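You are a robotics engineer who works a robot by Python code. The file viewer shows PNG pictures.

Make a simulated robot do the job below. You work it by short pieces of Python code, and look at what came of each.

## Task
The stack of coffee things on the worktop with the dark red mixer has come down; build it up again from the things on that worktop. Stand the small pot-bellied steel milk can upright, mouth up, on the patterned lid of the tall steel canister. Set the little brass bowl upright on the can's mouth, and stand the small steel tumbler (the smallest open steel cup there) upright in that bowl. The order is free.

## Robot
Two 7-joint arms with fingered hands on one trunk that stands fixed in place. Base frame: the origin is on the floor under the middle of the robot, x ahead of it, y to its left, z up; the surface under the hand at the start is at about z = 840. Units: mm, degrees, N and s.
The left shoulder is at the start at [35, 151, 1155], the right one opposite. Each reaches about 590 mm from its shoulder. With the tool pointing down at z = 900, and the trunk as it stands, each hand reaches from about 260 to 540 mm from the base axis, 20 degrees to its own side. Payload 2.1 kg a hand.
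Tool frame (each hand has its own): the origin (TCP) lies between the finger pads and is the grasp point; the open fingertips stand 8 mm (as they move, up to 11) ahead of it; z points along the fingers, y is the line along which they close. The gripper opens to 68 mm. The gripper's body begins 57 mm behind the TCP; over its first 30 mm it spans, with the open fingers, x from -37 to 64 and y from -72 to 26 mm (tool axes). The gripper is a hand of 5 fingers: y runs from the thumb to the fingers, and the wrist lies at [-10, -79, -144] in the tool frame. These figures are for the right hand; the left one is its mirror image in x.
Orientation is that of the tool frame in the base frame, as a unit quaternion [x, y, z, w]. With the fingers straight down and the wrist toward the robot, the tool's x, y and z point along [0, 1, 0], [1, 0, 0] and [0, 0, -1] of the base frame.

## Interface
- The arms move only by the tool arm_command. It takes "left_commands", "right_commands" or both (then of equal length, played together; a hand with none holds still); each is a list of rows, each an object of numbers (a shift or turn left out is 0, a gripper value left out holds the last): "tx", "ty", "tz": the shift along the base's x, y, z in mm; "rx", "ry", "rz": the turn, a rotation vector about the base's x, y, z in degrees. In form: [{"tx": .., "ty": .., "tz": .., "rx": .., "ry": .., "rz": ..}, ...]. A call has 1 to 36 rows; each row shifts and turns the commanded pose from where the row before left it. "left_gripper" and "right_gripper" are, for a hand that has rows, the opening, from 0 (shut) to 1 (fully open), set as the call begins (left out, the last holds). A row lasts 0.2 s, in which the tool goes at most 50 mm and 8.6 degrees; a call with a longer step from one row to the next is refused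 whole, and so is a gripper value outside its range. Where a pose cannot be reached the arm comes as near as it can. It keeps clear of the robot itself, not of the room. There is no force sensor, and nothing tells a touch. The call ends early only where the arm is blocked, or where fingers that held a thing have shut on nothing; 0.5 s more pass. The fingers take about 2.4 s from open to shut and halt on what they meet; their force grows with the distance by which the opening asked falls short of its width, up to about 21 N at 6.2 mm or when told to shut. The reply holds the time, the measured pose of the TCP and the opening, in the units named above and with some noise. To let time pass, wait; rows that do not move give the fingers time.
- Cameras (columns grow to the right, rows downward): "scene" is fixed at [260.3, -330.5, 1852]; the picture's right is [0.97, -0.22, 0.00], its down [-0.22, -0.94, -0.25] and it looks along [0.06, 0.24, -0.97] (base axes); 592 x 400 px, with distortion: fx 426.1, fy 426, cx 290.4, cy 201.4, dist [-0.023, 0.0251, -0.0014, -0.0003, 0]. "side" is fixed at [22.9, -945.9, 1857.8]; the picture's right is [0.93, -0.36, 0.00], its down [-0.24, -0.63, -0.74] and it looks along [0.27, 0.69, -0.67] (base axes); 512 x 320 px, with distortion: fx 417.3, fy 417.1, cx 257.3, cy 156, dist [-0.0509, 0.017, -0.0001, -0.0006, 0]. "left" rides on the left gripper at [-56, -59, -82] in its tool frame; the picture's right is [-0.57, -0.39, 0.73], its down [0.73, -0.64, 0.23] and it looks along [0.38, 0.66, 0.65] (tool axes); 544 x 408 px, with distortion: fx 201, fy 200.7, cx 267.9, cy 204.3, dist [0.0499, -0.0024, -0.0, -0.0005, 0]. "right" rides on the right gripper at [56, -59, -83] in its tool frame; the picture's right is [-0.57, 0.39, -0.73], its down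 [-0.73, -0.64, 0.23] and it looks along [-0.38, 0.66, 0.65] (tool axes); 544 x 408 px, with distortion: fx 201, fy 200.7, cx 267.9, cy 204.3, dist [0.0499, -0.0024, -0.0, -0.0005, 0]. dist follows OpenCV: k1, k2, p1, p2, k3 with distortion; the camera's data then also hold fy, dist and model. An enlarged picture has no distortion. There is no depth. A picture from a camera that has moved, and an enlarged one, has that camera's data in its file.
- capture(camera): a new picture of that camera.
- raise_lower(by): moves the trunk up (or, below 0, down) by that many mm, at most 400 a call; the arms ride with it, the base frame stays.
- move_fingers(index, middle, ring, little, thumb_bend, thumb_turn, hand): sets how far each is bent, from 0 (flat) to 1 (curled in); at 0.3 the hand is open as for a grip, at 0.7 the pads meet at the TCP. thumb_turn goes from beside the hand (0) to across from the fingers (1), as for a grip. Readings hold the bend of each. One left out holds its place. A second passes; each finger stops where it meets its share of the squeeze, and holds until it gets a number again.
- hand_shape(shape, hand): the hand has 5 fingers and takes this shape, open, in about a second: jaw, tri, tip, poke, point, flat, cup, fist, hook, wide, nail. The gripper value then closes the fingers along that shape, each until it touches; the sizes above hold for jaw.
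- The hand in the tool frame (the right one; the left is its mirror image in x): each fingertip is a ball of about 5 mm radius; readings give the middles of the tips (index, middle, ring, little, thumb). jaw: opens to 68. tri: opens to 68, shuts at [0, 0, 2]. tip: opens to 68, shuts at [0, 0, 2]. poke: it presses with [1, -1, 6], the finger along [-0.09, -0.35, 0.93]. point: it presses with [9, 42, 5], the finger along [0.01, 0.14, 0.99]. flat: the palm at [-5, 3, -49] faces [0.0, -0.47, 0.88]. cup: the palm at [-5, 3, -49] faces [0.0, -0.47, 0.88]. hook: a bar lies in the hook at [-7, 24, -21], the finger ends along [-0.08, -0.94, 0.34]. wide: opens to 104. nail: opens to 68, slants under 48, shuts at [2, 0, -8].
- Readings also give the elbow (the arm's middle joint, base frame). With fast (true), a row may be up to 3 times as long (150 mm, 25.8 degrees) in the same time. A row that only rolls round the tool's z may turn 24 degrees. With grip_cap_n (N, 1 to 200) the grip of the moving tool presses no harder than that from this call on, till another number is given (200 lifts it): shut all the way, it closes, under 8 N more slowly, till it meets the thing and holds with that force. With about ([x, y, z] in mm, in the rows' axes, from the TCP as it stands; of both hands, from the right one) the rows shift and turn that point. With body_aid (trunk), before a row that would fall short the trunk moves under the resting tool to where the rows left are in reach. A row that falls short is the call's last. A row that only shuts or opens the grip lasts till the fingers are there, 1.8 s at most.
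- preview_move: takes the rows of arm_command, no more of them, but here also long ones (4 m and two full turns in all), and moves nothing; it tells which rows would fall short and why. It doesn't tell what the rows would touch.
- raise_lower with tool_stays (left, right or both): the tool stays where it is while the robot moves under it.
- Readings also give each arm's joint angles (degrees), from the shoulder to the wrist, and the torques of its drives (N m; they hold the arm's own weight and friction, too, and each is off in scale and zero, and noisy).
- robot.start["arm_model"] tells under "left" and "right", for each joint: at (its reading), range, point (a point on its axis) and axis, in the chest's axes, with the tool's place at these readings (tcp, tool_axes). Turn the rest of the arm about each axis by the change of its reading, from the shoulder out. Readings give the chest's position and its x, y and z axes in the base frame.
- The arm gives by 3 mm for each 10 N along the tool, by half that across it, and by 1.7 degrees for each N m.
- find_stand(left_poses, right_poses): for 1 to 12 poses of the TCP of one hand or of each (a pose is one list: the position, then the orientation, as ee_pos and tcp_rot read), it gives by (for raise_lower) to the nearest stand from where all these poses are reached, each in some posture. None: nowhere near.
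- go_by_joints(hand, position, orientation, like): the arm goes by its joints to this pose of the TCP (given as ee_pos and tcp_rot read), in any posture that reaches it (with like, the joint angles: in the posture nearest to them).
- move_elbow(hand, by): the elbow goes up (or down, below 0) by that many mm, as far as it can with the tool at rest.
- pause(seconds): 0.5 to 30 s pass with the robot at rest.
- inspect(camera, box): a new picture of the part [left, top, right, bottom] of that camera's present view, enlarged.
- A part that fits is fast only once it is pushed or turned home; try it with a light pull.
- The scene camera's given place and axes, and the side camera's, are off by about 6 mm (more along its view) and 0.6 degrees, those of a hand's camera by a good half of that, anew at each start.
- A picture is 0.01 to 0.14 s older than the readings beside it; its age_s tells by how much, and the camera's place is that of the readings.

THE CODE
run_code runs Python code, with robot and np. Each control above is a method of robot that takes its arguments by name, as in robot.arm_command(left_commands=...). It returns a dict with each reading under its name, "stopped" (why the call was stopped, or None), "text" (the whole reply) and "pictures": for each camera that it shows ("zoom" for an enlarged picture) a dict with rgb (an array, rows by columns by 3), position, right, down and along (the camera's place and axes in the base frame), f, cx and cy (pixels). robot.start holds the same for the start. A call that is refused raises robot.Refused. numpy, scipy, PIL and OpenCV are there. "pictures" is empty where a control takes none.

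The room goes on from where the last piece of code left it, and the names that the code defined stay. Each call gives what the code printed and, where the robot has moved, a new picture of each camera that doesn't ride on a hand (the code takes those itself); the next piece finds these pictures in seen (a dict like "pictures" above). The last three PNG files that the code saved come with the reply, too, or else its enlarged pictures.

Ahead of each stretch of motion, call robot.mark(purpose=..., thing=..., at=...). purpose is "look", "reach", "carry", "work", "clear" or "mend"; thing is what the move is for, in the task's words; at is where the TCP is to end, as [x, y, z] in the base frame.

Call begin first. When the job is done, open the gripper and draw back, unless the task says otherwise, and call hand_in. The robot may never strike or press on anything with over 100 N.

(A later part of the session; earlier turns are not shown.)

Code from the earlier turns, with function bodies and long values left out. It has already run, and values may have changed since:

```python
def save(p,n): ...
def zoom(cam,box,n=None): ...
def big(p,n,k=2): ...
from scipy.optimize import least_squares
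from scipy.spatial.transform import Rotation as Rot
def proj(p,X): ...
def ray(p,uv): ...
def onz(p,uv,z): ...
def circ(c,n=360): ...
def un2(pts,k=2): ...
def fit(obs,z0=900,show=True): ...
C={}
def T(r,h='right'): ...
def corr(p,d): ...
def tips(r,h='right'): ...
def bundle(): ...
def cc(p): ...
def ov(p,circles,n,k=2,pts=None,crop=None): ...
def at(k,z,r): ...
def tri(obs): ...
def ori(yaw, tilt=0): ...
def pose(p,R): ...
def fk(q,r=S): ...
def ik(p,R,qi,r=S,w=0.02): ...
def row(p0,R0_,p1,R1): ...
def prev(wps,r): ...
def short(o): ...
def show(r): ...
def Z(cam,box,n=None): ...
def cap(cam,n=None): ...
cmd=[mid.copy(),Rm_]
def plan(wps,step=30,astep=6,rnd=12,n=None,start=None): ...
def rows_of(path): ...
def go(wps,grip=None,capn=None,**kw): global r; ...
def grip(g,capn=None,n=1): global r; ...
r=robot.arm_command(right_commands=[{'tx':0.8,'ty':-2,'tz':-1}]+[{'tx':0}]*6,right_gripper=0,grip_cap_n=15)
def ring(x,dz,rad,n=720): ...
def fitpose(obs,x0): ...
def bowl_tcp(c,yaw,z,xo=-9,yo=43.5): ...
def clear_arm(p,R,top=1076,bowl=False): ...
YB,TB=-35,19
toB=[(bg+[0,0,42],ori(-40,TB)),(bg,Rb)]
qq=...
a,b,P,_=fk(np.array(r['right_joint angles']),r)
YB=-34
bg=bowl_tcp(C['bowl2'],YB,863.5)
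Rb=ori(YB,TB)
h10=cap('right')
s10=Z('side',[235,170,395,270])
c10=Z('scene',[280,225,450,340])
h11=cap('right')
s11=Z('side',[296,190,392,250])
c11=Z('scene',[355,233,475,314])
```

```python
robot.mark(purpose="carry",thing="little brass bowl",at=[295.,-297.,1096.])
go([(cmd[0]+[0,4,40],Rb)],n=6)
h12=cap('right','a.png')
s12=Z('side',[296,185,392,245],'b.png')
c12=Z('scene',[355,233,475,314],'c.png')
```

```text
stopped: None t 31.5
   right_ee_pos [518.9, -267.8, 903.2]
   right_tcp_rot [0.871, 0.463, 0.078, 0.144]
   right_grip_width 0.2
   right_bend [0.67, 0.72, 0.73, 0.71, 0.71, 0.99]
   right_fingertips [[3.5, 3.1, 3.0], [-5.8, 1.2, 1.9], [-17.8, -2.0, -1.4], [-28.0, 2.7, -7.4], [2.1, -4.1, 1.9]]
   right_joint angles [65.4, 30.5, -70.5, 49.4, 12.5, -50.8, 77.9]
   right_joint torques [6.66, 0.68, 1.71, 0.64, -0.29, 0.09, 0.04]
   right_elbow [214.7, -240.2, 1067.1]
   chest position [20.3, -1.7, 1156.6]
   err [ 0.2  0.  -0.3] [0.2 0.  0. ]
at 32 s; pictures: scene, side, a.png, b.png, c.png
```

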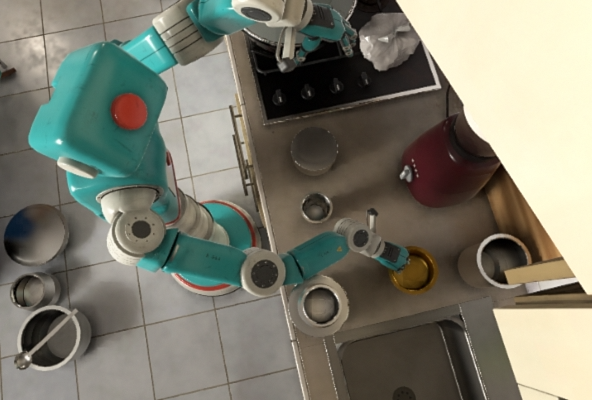

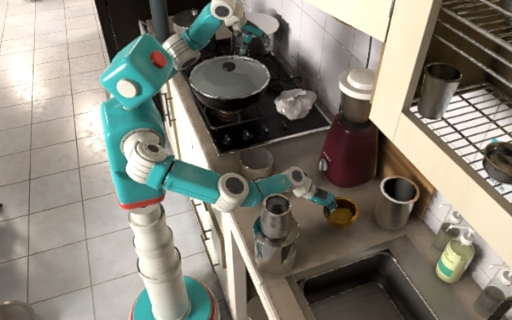

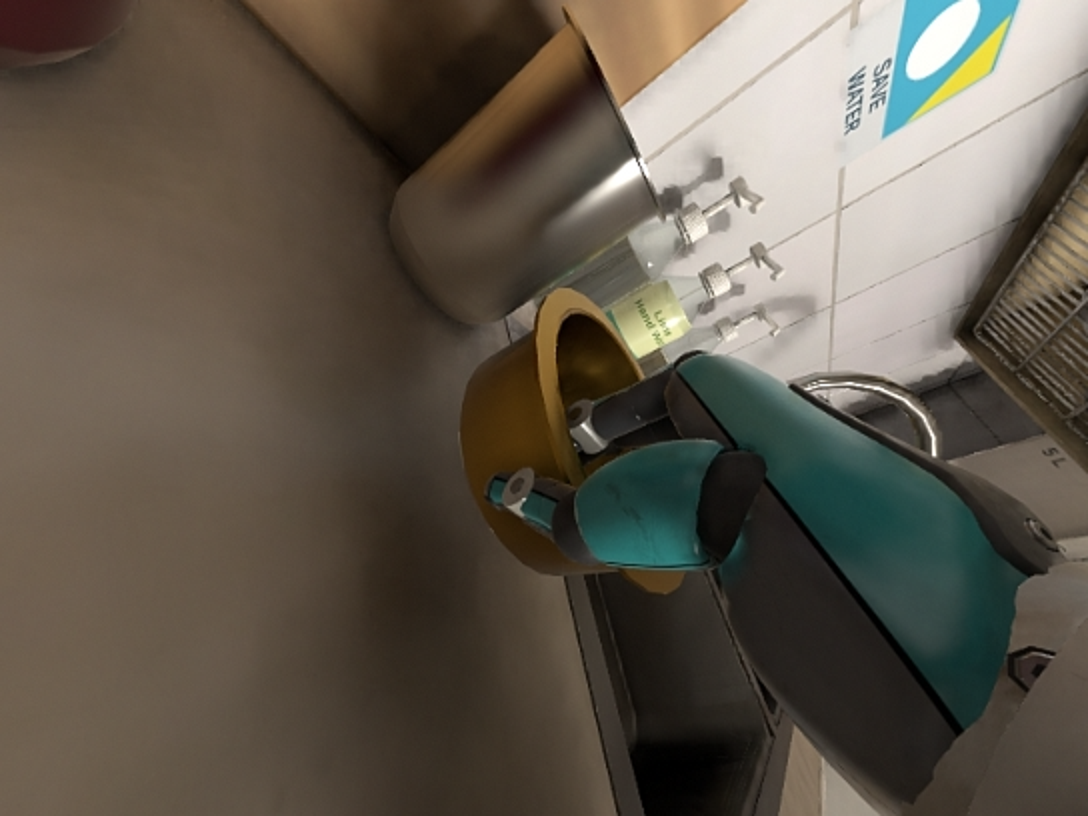

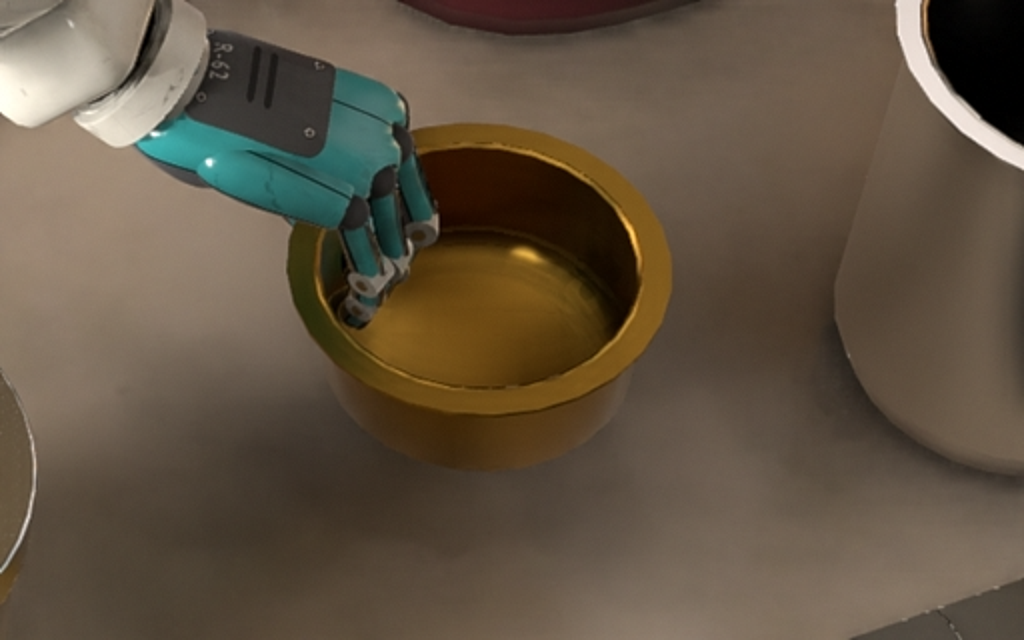

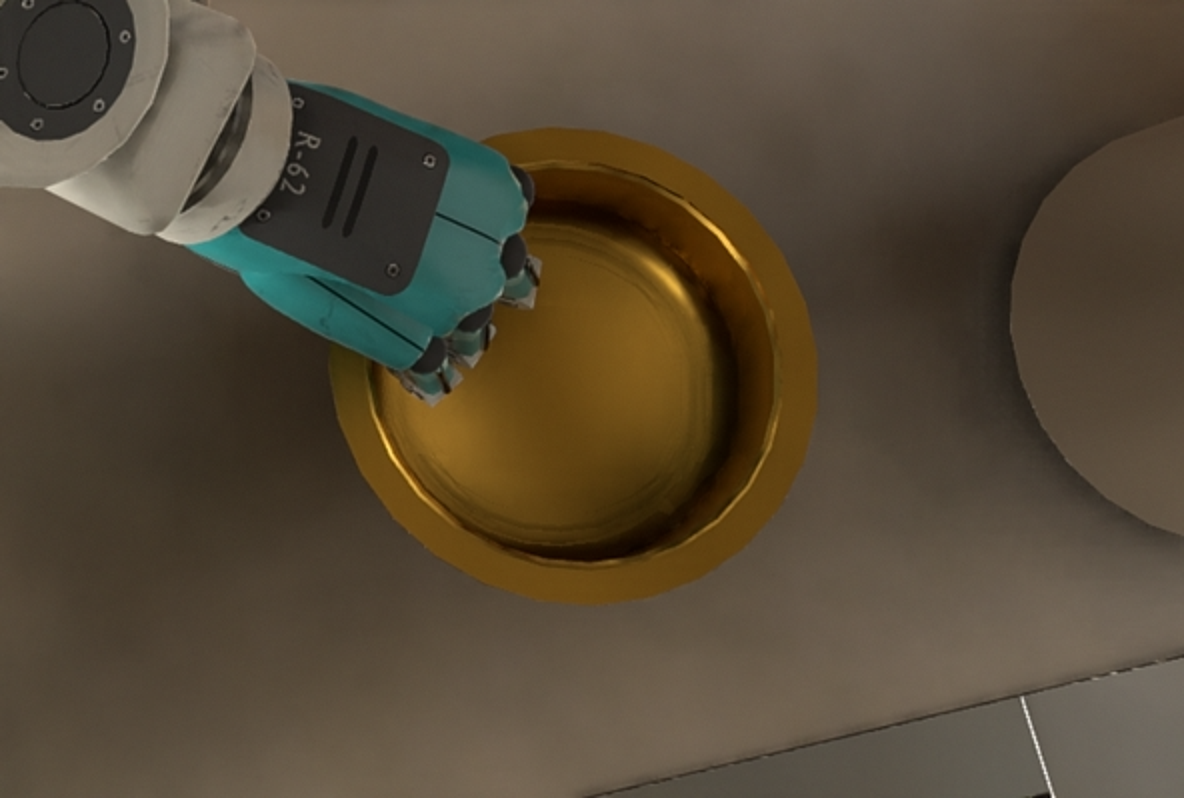

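```python
xb=fitpose([(h12,[(535,335),(562,288),(668,593),(620,335),(553,440),(630,581)],0,51.7),(s12,[(286,265),(472,123),(672,270),(490,415),(350,375),(620,375),(615,168)],0,51.7),(c12,[(330,365),(565,127),(818,378),(595,605),(745,200),(750,535),(400,525)],0,51.7)],[540,-300,925,0,0])
p,R=T(r); bowl_t=R.inv().apply(xb[:3]-p); Rtb=Rot.from_rotvec(np.radians([xb[3],xb[4],0])); print(bowl_t)
Hb=C['bowl2'][2]-841
def bowl_pose(c,dyaw):
    Rr=Rot.from_euler('z',dyaw,degrees=True)*Rtb.inv()*Rb
    return np.array(c,float)-Rr.apply(bowl_t),Rr
goal=np.r_[C['can2'][:2],C['can2'][2]+Hb]; print(goal)
for dy in (-10,0,15,30):
    W=[bowl_pose([520,-275,1030],-8),bowl_pose([470,-280,1150],-6+dy/3),bowl_pose(goal+[30,5,35],dy*.9),bowl_pose(goal+[0,0,15],dy)]
    print(dy,short(robot.preview_move(right_commands=rows_of(plan(W+[bowl_pose(goal,dy),bowl_pose(goal+[0,0,50],dy)],rnd=3)))))
    qq=np.array(r['right_joint angles'])
    if dy in (0,):
      for a,b in plan(W,rnd=15,step=28):
        qq,e=ik(a,b,qq,r); c=a+b.apply(bowl_t); print(np.round(a),clear_arm(a,b),np.round(qq),round(e,1),'bowl',int(np.linalg.norm(c[:2]-goal[:2])),int(c[2]-goal[2]))
```

```text
pose [ 535.9 -299.2  929.7   -2.2   -6.8] res [ 0.1 -1.  -0.9  0.1 -0.3 -0.4  0.4 -0.7 -0.  -0.3  0.6  0.2  0.1  0.
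  0.1  0.1 -0.   1.1 -0.9  0.2]
[-16.5210691   38.50864115 -14.89423052]
[ 316.64815973 -326.5532687  1116.85243511]
-10 every row is in reach
0 every row is in reach
[ 518. -266.  911.] [34, 25, 18, 22] [ 66.  30. -70.  49.  14. -52.  76.] 0.0 bowl 219 -179
[ 516. -262.  925.] [38, 24, 17, 23] [ 68.  31. -70.  53.  16. -57.  75.] 0.0 bowl 218 -165
[ 513. -256.  947.] [42, 25, 19, 32] [ 70.  32. -69.  58.  19. -64.  73.] 0.0 bowl 215 -144
[ 509. -249.  972.] [46, 28, 29, 47] [ 74.  32. -68.  61.  21. -72.  71.] 0.0 bowl 213 -120
[ 505. -243.  998.] [50, 30, 39, 65] [ 77.  32. -67.  62.  24. -79.  70.] 0.0 bowl 209 -95
[ 498. -241. 1022.] [48, 28, 47, 80] [ 80.  33. -65.  67.  26. -84.  68.] 0.0 bowl 202 -71
[ 488. -242. 1047.] [43, 28, 55, 95] [ 82.  36. -64.  73.  28. -89.  67.] 0.0 bowl 193 -46
[ 477. -243. 1071.] [39, 30, 66, 111] [ 84.  38. -63.  78.  30. -93.  65.] 0.0 bowl 183 -22
[ 467. -244. 1096.] [35, 35, 79, 128] [ 87.  40. -62.  81.  32. -98.  64.] 0.0 bowl 173 1
[ 455. -246. 1117.] [33, 40, 91, 144] [  89.   42.  -60.   85.   34. -101.   62.] 0.0 bowl 161 23
[ 435. -252. 1126.] [28, 44, 102, 149] [  89.   47.  -58.   92.   37. -105.   62.] 0.0 bowl 141 32
[ 410. -261. 1127.] [26, 49, 114, 143] [  88.   53.  -56.  101.   40. -107.   63.] 0.0 bowl 116 33
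[ 385. -269. 1128.] [28, 61, 127, 140] [  86.   60.  -54.  110.   44. -108.   64.] 0.0 bowl 90 34
[ 360. -278. 1128.] [34, 78, 136, 140] [  84.   67.  -52.  117.   49. -107.   65.] 0.0 bowl 64 34
[ 336. -286. 1127.] [45, 98, 141, 141] [  83.   75.  -50.  124.   54. -105.   66.] 0.0 bowl 39 33
[ 316. -291. 1120.] [58, 113, 139, 139] [  81.   82.  -49.  130.   57. -102.   68.] 0.0 bowl 19 26
[ 303. -293. 1113.] [69, 119, 136, 136] [ 80.  86. -50. 134.  58. -99.  70.] 0.0 bowl 6 19
[ 297. -294. 1109.] [74, 122, 135, 135] [ 79.  89. -51. 136.  59. -98.  71.] 0.0 bowl 0 14
15 every row is in reach
30 every row is in reach
at 32 s; pictures: scene, side
```

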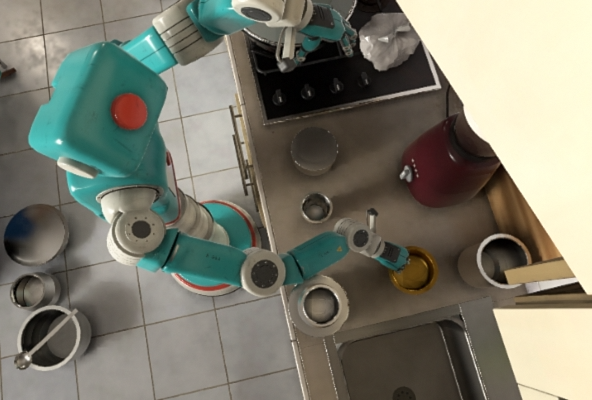

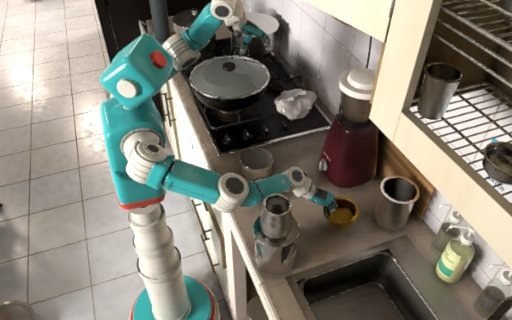

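```python
dy=0
W=[bowl_pose([520,-275,1030],-8),bowl_pose([470,-280,1150],-6+dy/3),bowl_pose(goal+[30,5,35],dy*.9),bowl_pose(goal+[0,0,15],dy)]
robot.mark(purpose="carry",thing="little brass bowl",at=[float(v) for v in bowl_pose(goal,dy)[0]])
go(W,rnd=15,step=26)
h13=cap('right','a.png')
s13=Z('side',[222,168,334,238],'b.png')
c13=Z('scene',[262,270,378,348],'c.png')
```

```text
stopped: None t 36.4
   right_ee_pos [296.2, -294.0, 1107.9]
   right_tcp_rot [0.876, 0.47, 0.033, 0.1]
   right_grip_width 0.2
   right_bend [0.68, 0.72, 0.72, 0.71, 0.72, 0.98]
   right_fingertips [[3.5, 3.5, 2.3], [-5.8, 1.2, 1.9], [-18.3, -1.8, 0.4], [-26.7, 3.5, -9.4], [1.0, -4.1, 1.7]]
   right_joint angles [76.7, 88.7, -47.1, 136.8, 59.3, -98.9, 71.6]
   right_joint torques [2.07, 0.79, 2.23, -0.56, -0.4, 0.1, 0.01]
   right_elbow [61.5, -369.7, 1168.6]
   chest position [18.6, -1.9, 1156.0]
   err [-0.5  0.3 -0.7] [0.1 0.2 0.1]
at 36 s; pictures: scene, side, a.png, b.png, c.png
```

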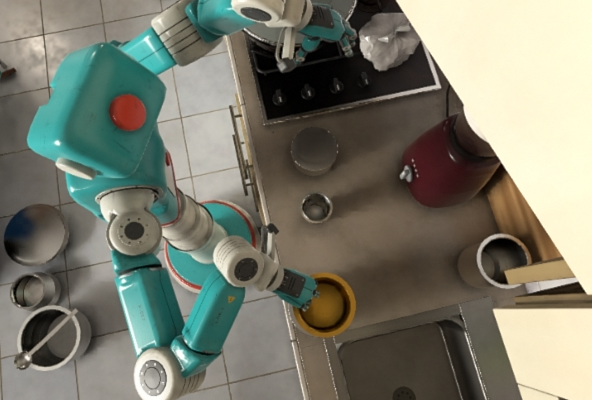

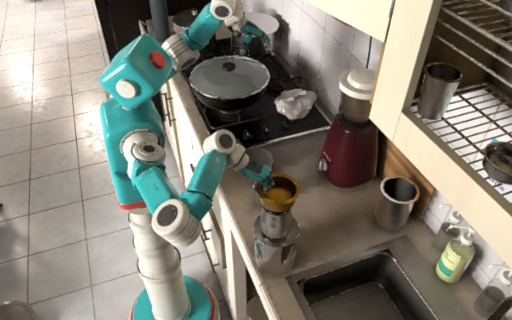

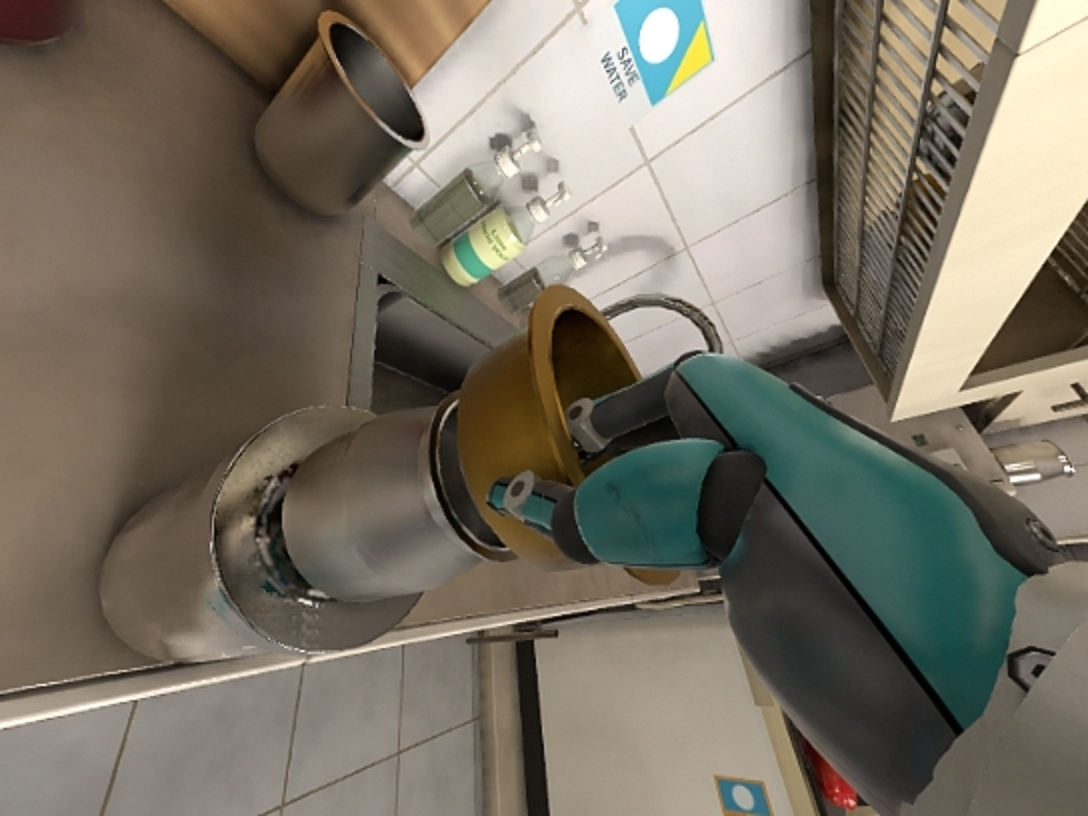

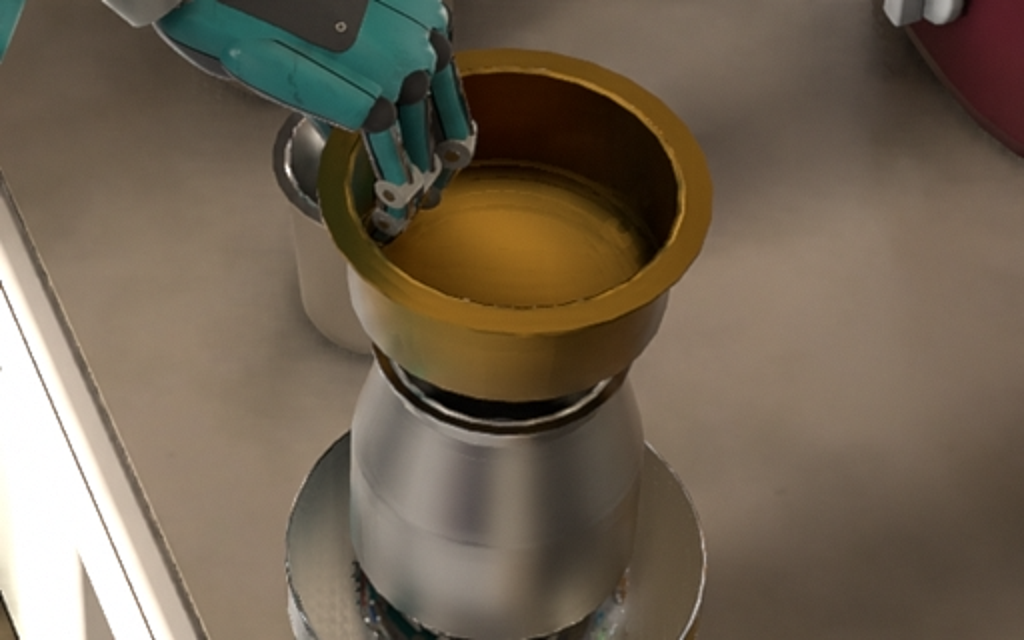

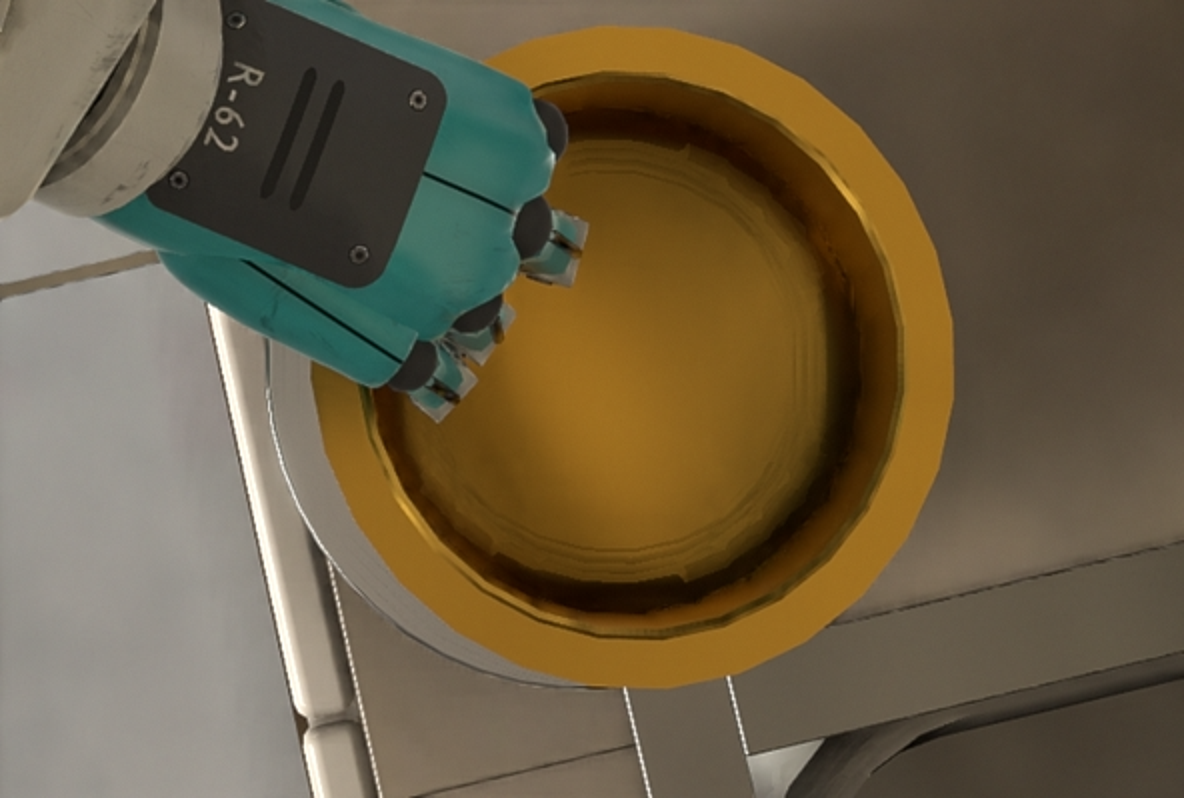

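```python
xb=fitpose([(h13,[(528,330),(558,285),(663,586),(618,335),(550,435),(630,576)],0,51.7),(s13,[(318,185),(505,48),(712,192),(520,334),(380,290),(660,292),(655,98)],0,51.7),(c13,[(311,372),(630,26),(954,355),(650,688),(860,124),(868,590),(400,580)],0,51.7)],[318,-327,1130,0,0])
b=ring(xb,-Hb,33); print('bottom',b.mean(0),b[:,2].min(), 'can',C['can2'])
X=onz(cc(c13),un2([(620,171),(794,375),(620,548),(765,470)]),xb[2]-Hb+1); q=least_squares(lambda c:np.linalg.norm(X[:,:2]-c[:2],axis=1)-c[2],[318,-327,30]); print('inner floor',q.x)
ov(h13,[ring(xb,0,51.7,90),C['can2'],C['lid'],ring(xb,-34,42.5,90)],'a.png')
ov(s13,[ring(xb,0,51.7,90),C['can2'],C['lid'],ring(xb,-34,42.5,90)],'b.png')
```

```text
pose [ 3.1800e+02 -3.2540e+02  1.1304e+03 -1.1000e+00  1.0000e+00] res [ 1.  -0.2 -0.6 -0.  -0.5  0.5 -0.4  0.8  0.1  0.1 -0.2 -0.2 -0.1  0.4
 -0.5 -0.3  0.5 -0.1  0.4  0.5]
bottom [ 317.2919914  -326.23848849 1087.49574985] 1086.6286470387126 can [ 316.64815973 -326.5532687  1073.92538204   35.89647184]
inner floor [ 317.19887777 -326.40677652   31.18638113]
at 36 s; pictures: a.png, b.png
```

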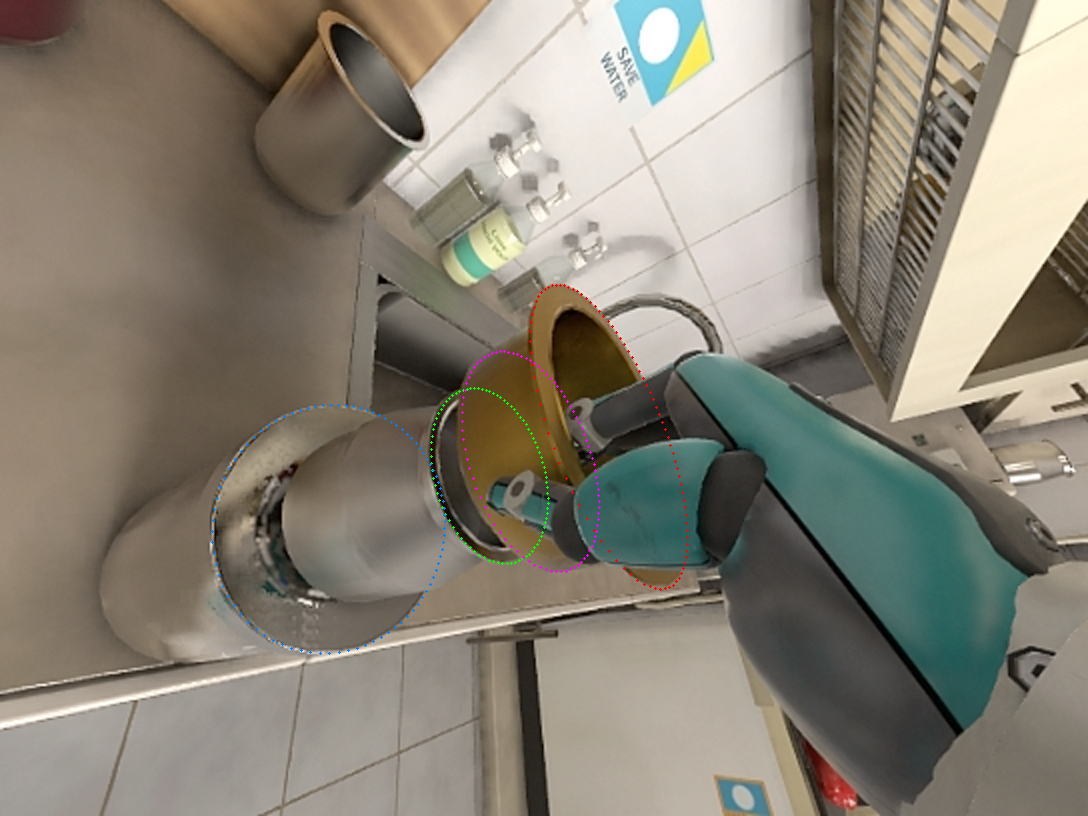

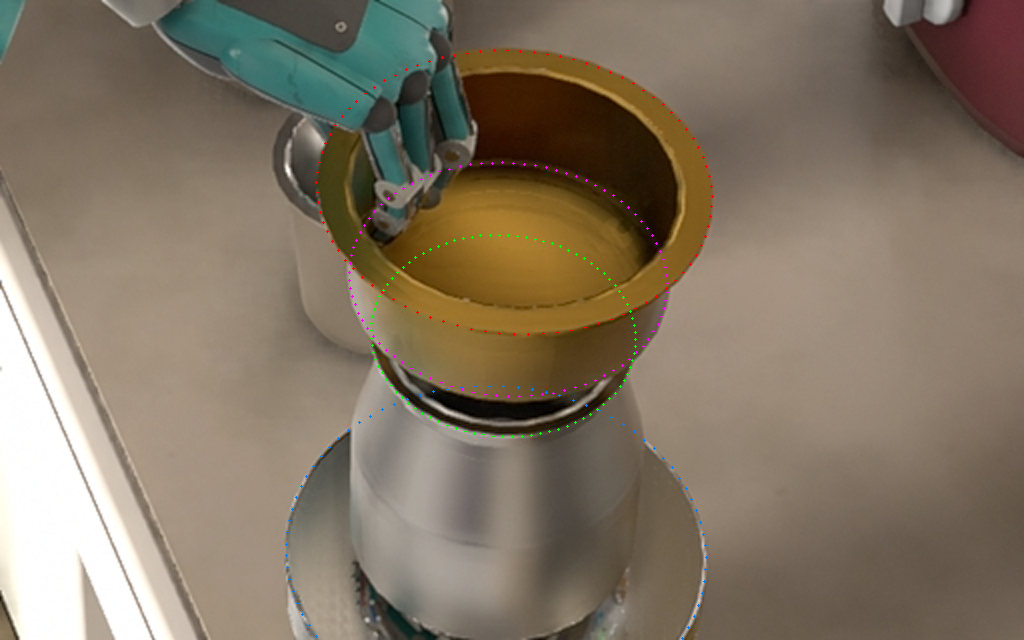

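```python
p,R=T(r); dR=Rot.from_rotvec(np.radians([xb[3],xb[4],0])).inv()
bc_=b.mean(0); tgt=C['can2'][:3]+[0,0,-0.8]
newp=tgt+dR.apply(p-bc_)
go([(cmd[0]+(newp-p),dR*cmd[1])],n=6)
h14=cap('right','a.png')
s14=Z('side',[222,168,334,238],'b.png')
c14=Z('scene',[262,270,378,348],'c.png')
```

```text
stopped: None t 37.9
   right_ee_pos [295.0, -295.2, 1094.5]
   right_tcp_rot [0.876, 0.469, 0.045, 0.098]
   right_grip_width 0.2
   right_bend [0.68, 0.72, 0.72, 0.71, 0.72, 0.98]
   right_fingertips [[3.5, 3.5, 2.3], [-5.8, 1.2, 1.9], [-18.4, -1.5, 0.3], [-26.7, 3.5, -9.4], [1.0, -4.1, 1.7]]
   right_joint angles [74.0, 92.2, -49.4, 138.8, 57.3, -93.3, 74.8]
   right_joint torques [1.38, 1.33, 1.71, -0.44, -0.1, 0.08, -0.01]
   right_elbow [52.4, -369.4, 1169.8]
   chest position [18.2, -1.5, 1156.0]
   err [-0.7 -0.2 -0. ] [-0.2  0.1  0.1]
at 38 s; pictures: scene, side, a.png, b.png, c.png
```

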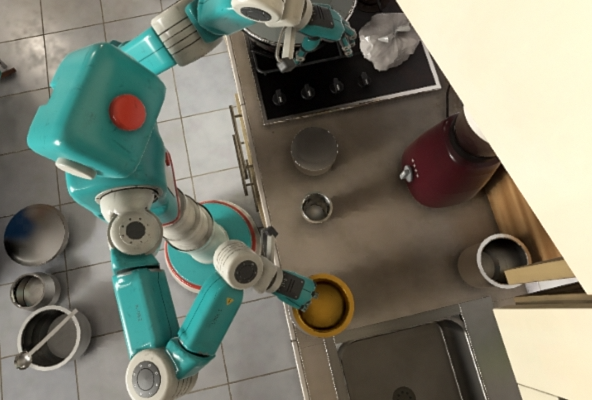

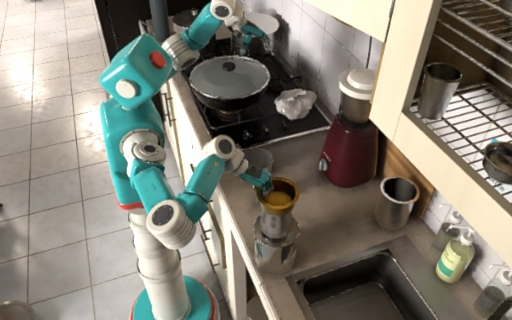

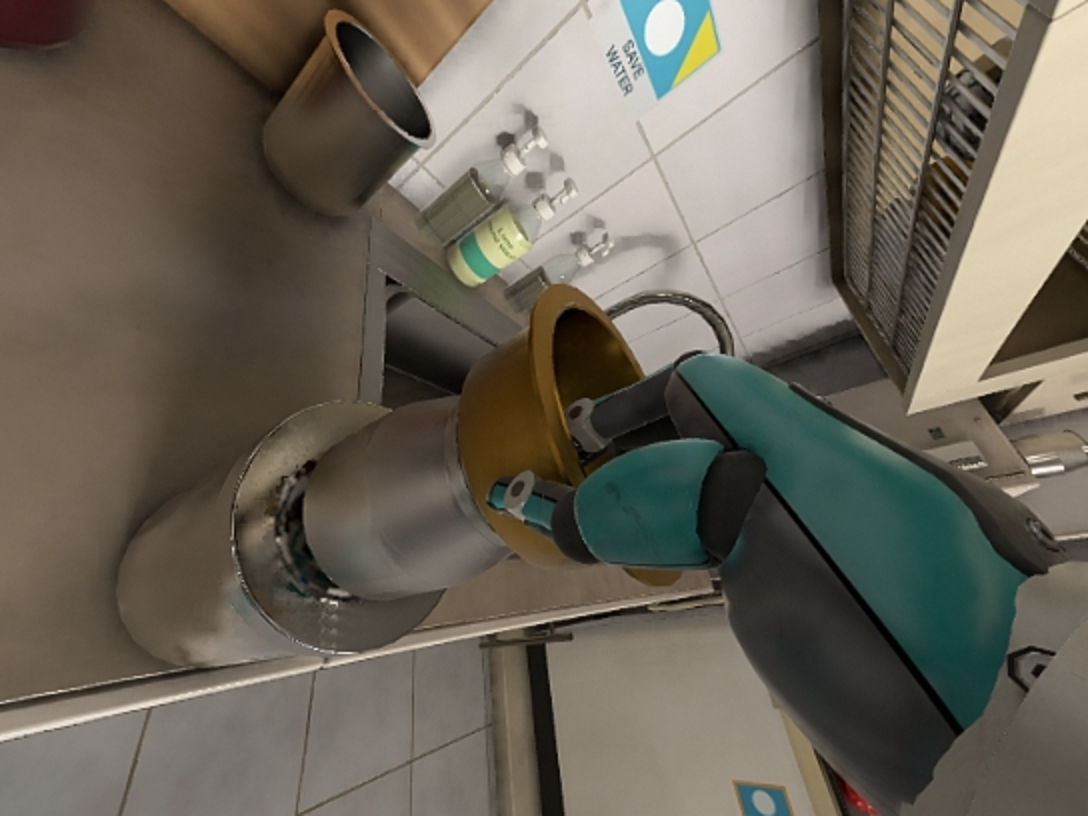

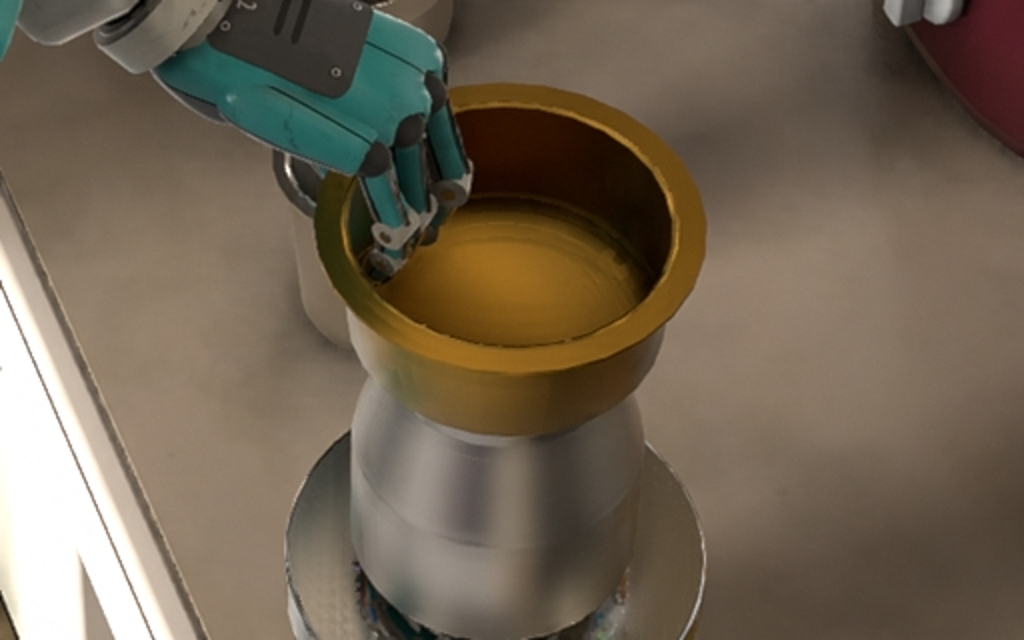

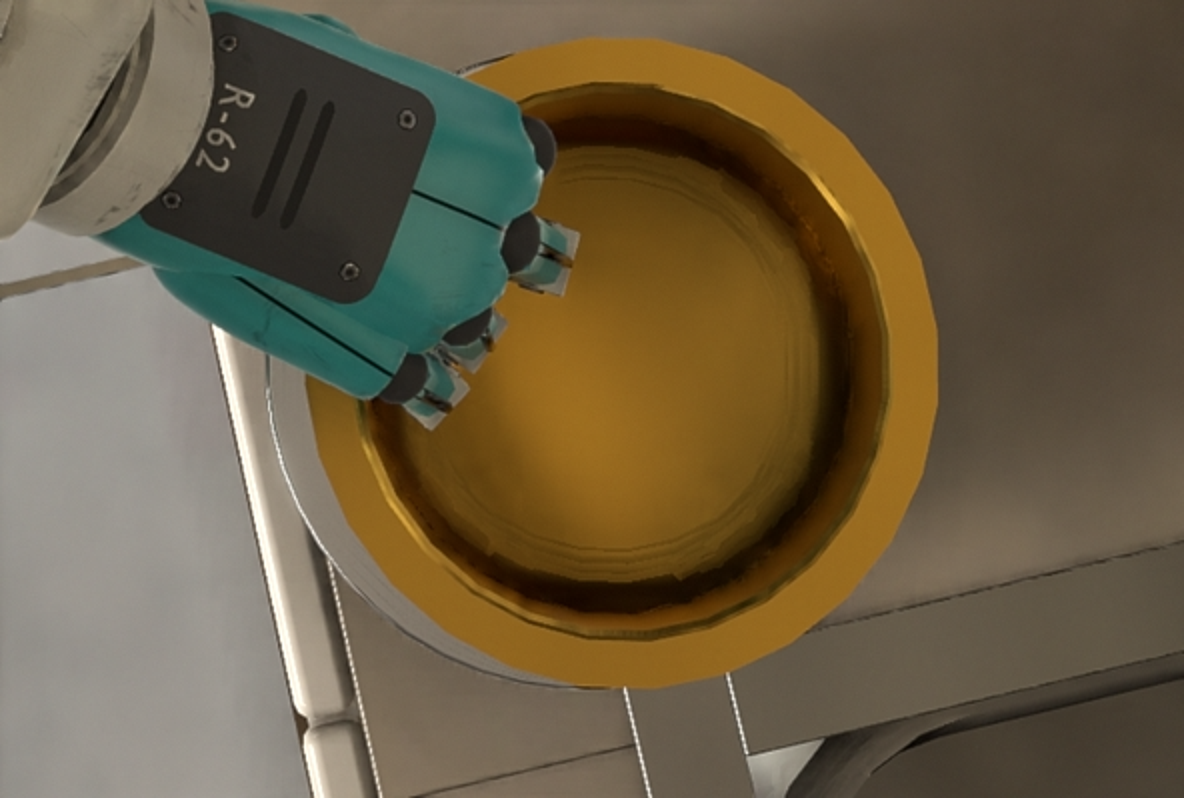

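```python
robot.mark(purpose="clear",thing="little brass bowl",at=[float(v) for v in cmd[0]+[0,0,55]])
grip(0.37)
h15=cap('right','a.png')
s15=Z('side',[222,168,334,238],'b.png')
c15=Z('scene',[262,270,378,348],'c.png')
```

```text
stopped: None t 39.3
   right_ee_pos [296.5, -294.3, 1094.2]
   right_tcp_rot [0.876, 0.469, 0.045, 0.098]
   right_grip_width 38.4
   right_bend [0.47, 0.48, 0.47, 0.47, 0.48, 1.0]
   right_fingertips [[3.8, 24.5, 2.6], [-7.0, 24.1, 1.8], [-18.2, 23.8, -0.5], [-27.8, 25.7, -8.6], [-0.9, -25.5, 1.4]]
   right_joint angles [74.0, 92.2, -49.5, 138.8, 57.2, -93.2, 74.8]
   right_joint torques [2.03, 1.4, 2.14, -0.37, -0.24, 0.05, 0.05]
   right_elbow [52.4, -369.4, 1169.8]
   chest position [18.5, -1.8, 1156.0]
at 39 s; pictures: scene, side, a.png, b.png, c.png
```

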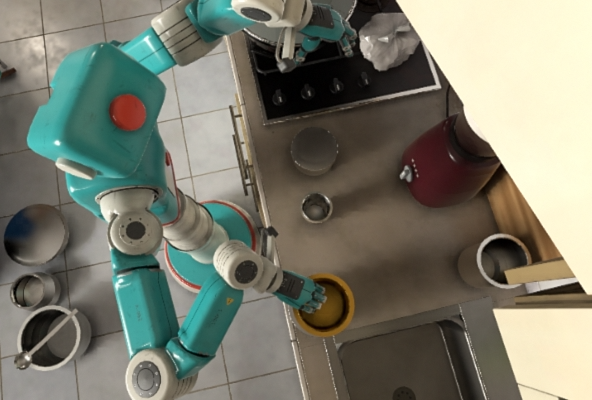

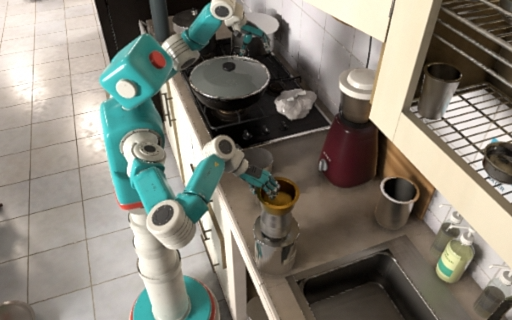

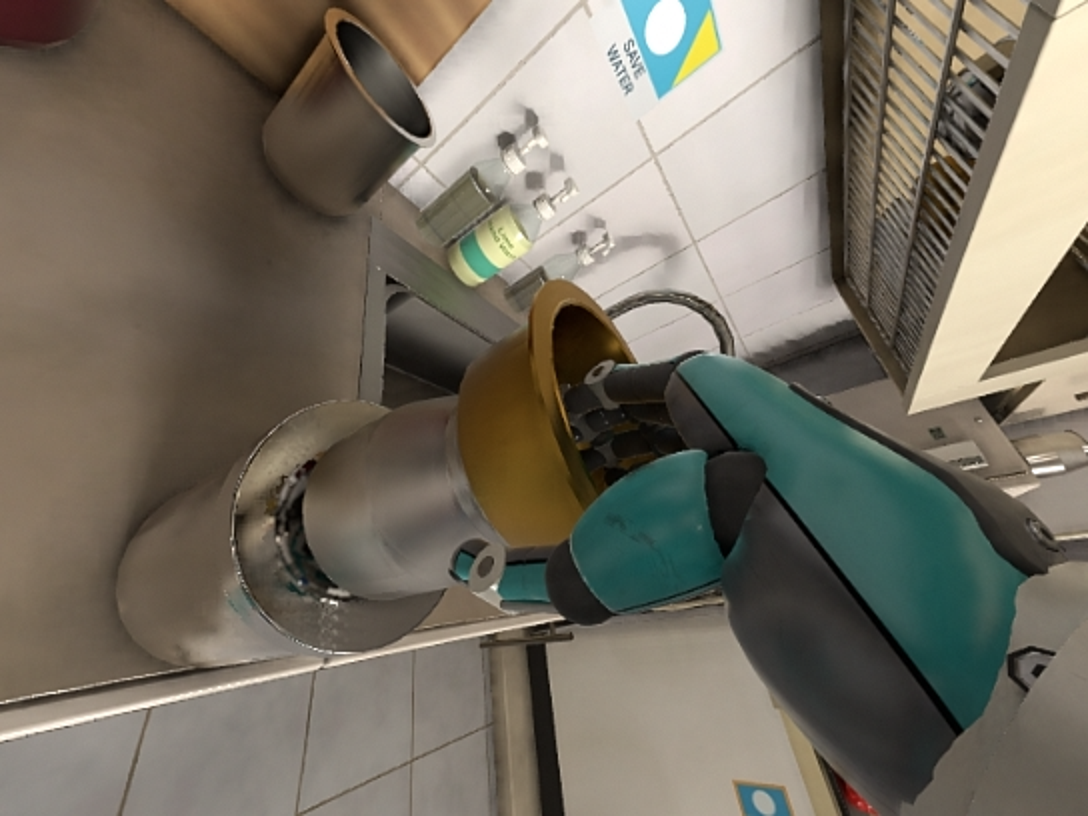

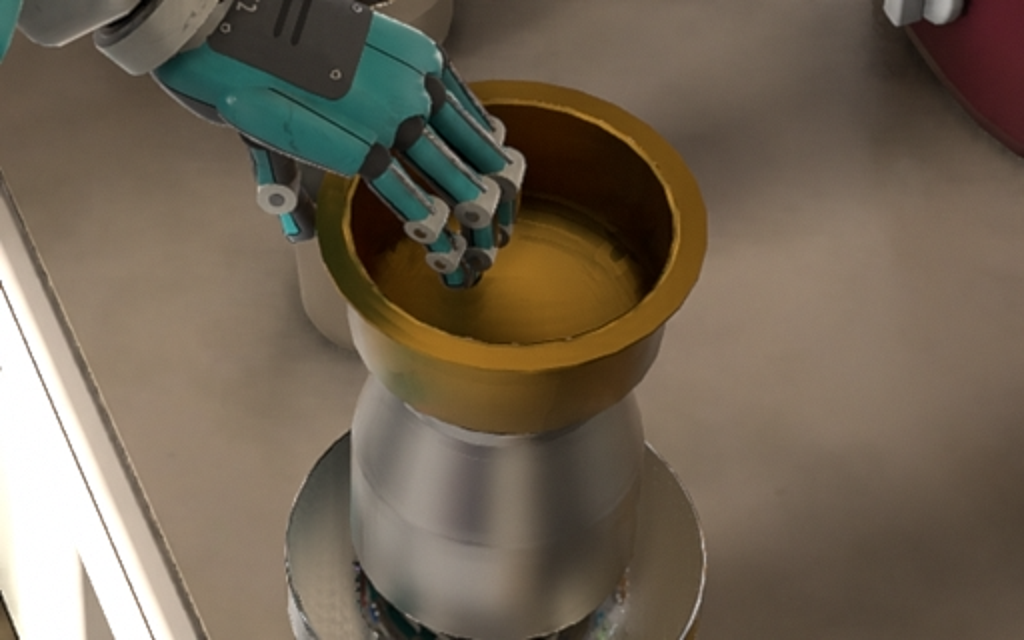

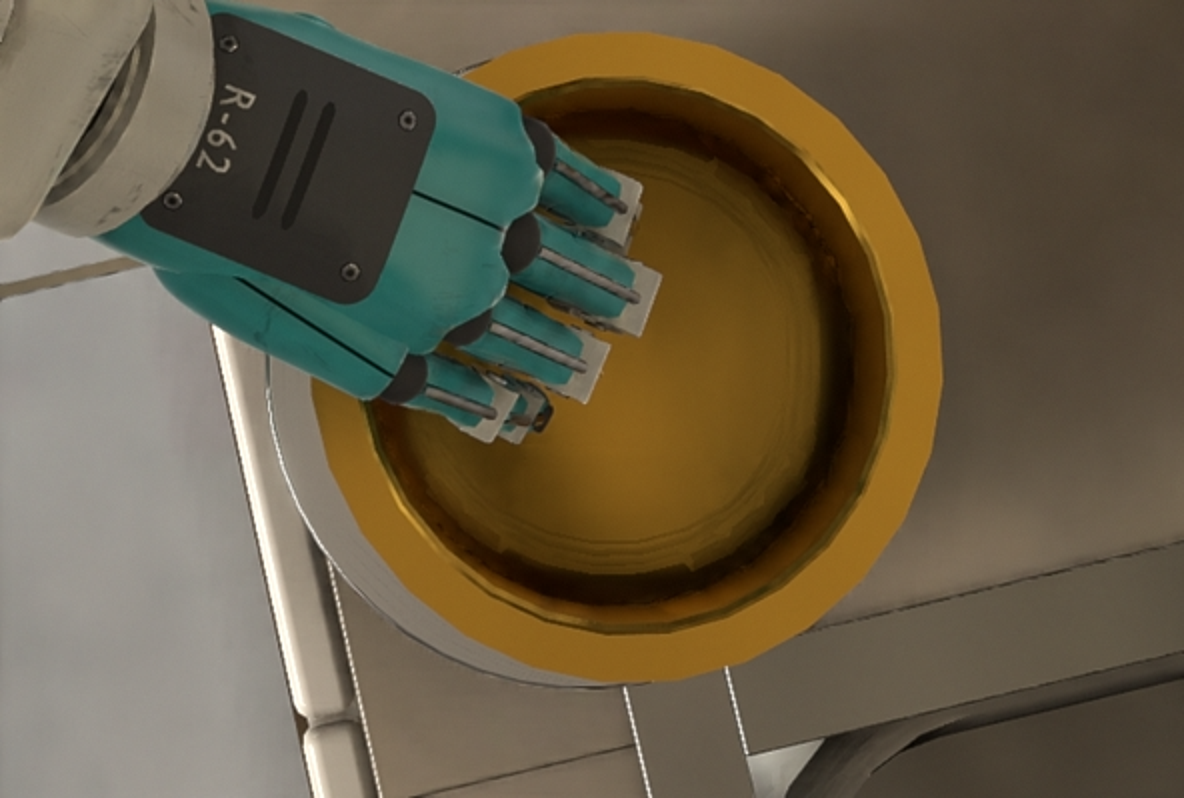

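```python
xb=fitpose([(h15,[(528,328),(556,280),(618,330),(550,432),(583,505)],0,51.7),(s15,[(316,220),(500,80),(708,226),(517,370)],0,51.7),(c15,[(312,380),(630,32),(943,365),(635,682),(848,130),(856,584),(400,582)],0,51.7)],[318,-327,1117,0,0])
up=cmd[0]+[0,0,52]
for yaw in (0,10,20):
    Rt=ori(yaw); tg=np.r_[C['tum'][:2],908]-Rt.apply([-3,0,0])
    W=[(up,cmd[1]),([330,-190,1150],ori(-15+yaw/2,6)),([352,-125,1060],ori(yaw*.8)),(tg+[0,0,50],Rt),(tg,Rt)]
    top=np.r_[xb[:2],1074+1+67]
    W2=[(tg+[0,0,50],Rt),([352,-125,1060],ori(yaw*.8)),([340,-195,1205],ori(-5)),(top+[0,0,65],ori(-15)),(top,ori(-15)),(top+[0,0,60],ori(-15))]
    print(yaw,short(prev(W+W2,r)))
    print(np.array([clear_arm(a,b,1074,True) for a,b in plan(W)]).min(0),np.array([clear_arm(a,b,1074,True) for a,b in plan(W2,start=(tg,Rt))]).min(0))
ct=Z('scene',[270,175,370,243]); ov(ct,[C['tum']],'a.png')
```

```text
pose [ 3.1780e+02 -3.2540e+02  1.1177e+03 -6.0000e-01  1.0000e-01] res [ 1.1  0.4  0.1 -0.1 -0.3 -0.1  0.5  0.1  0.4  0.1 -0.4 -0.1  0.2 -0.4
 -0.1  0.6]
0 every row is in reach
[10 17 17 24] [ 5 15 17 28]
10 every row is in reach
[10 22 23 25] [ 5 19 23 29]
20 every row is in reach
[11 26 25 24] [ 5 23 25 26]
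at 39 s; pictures: scene, side, a.png
```

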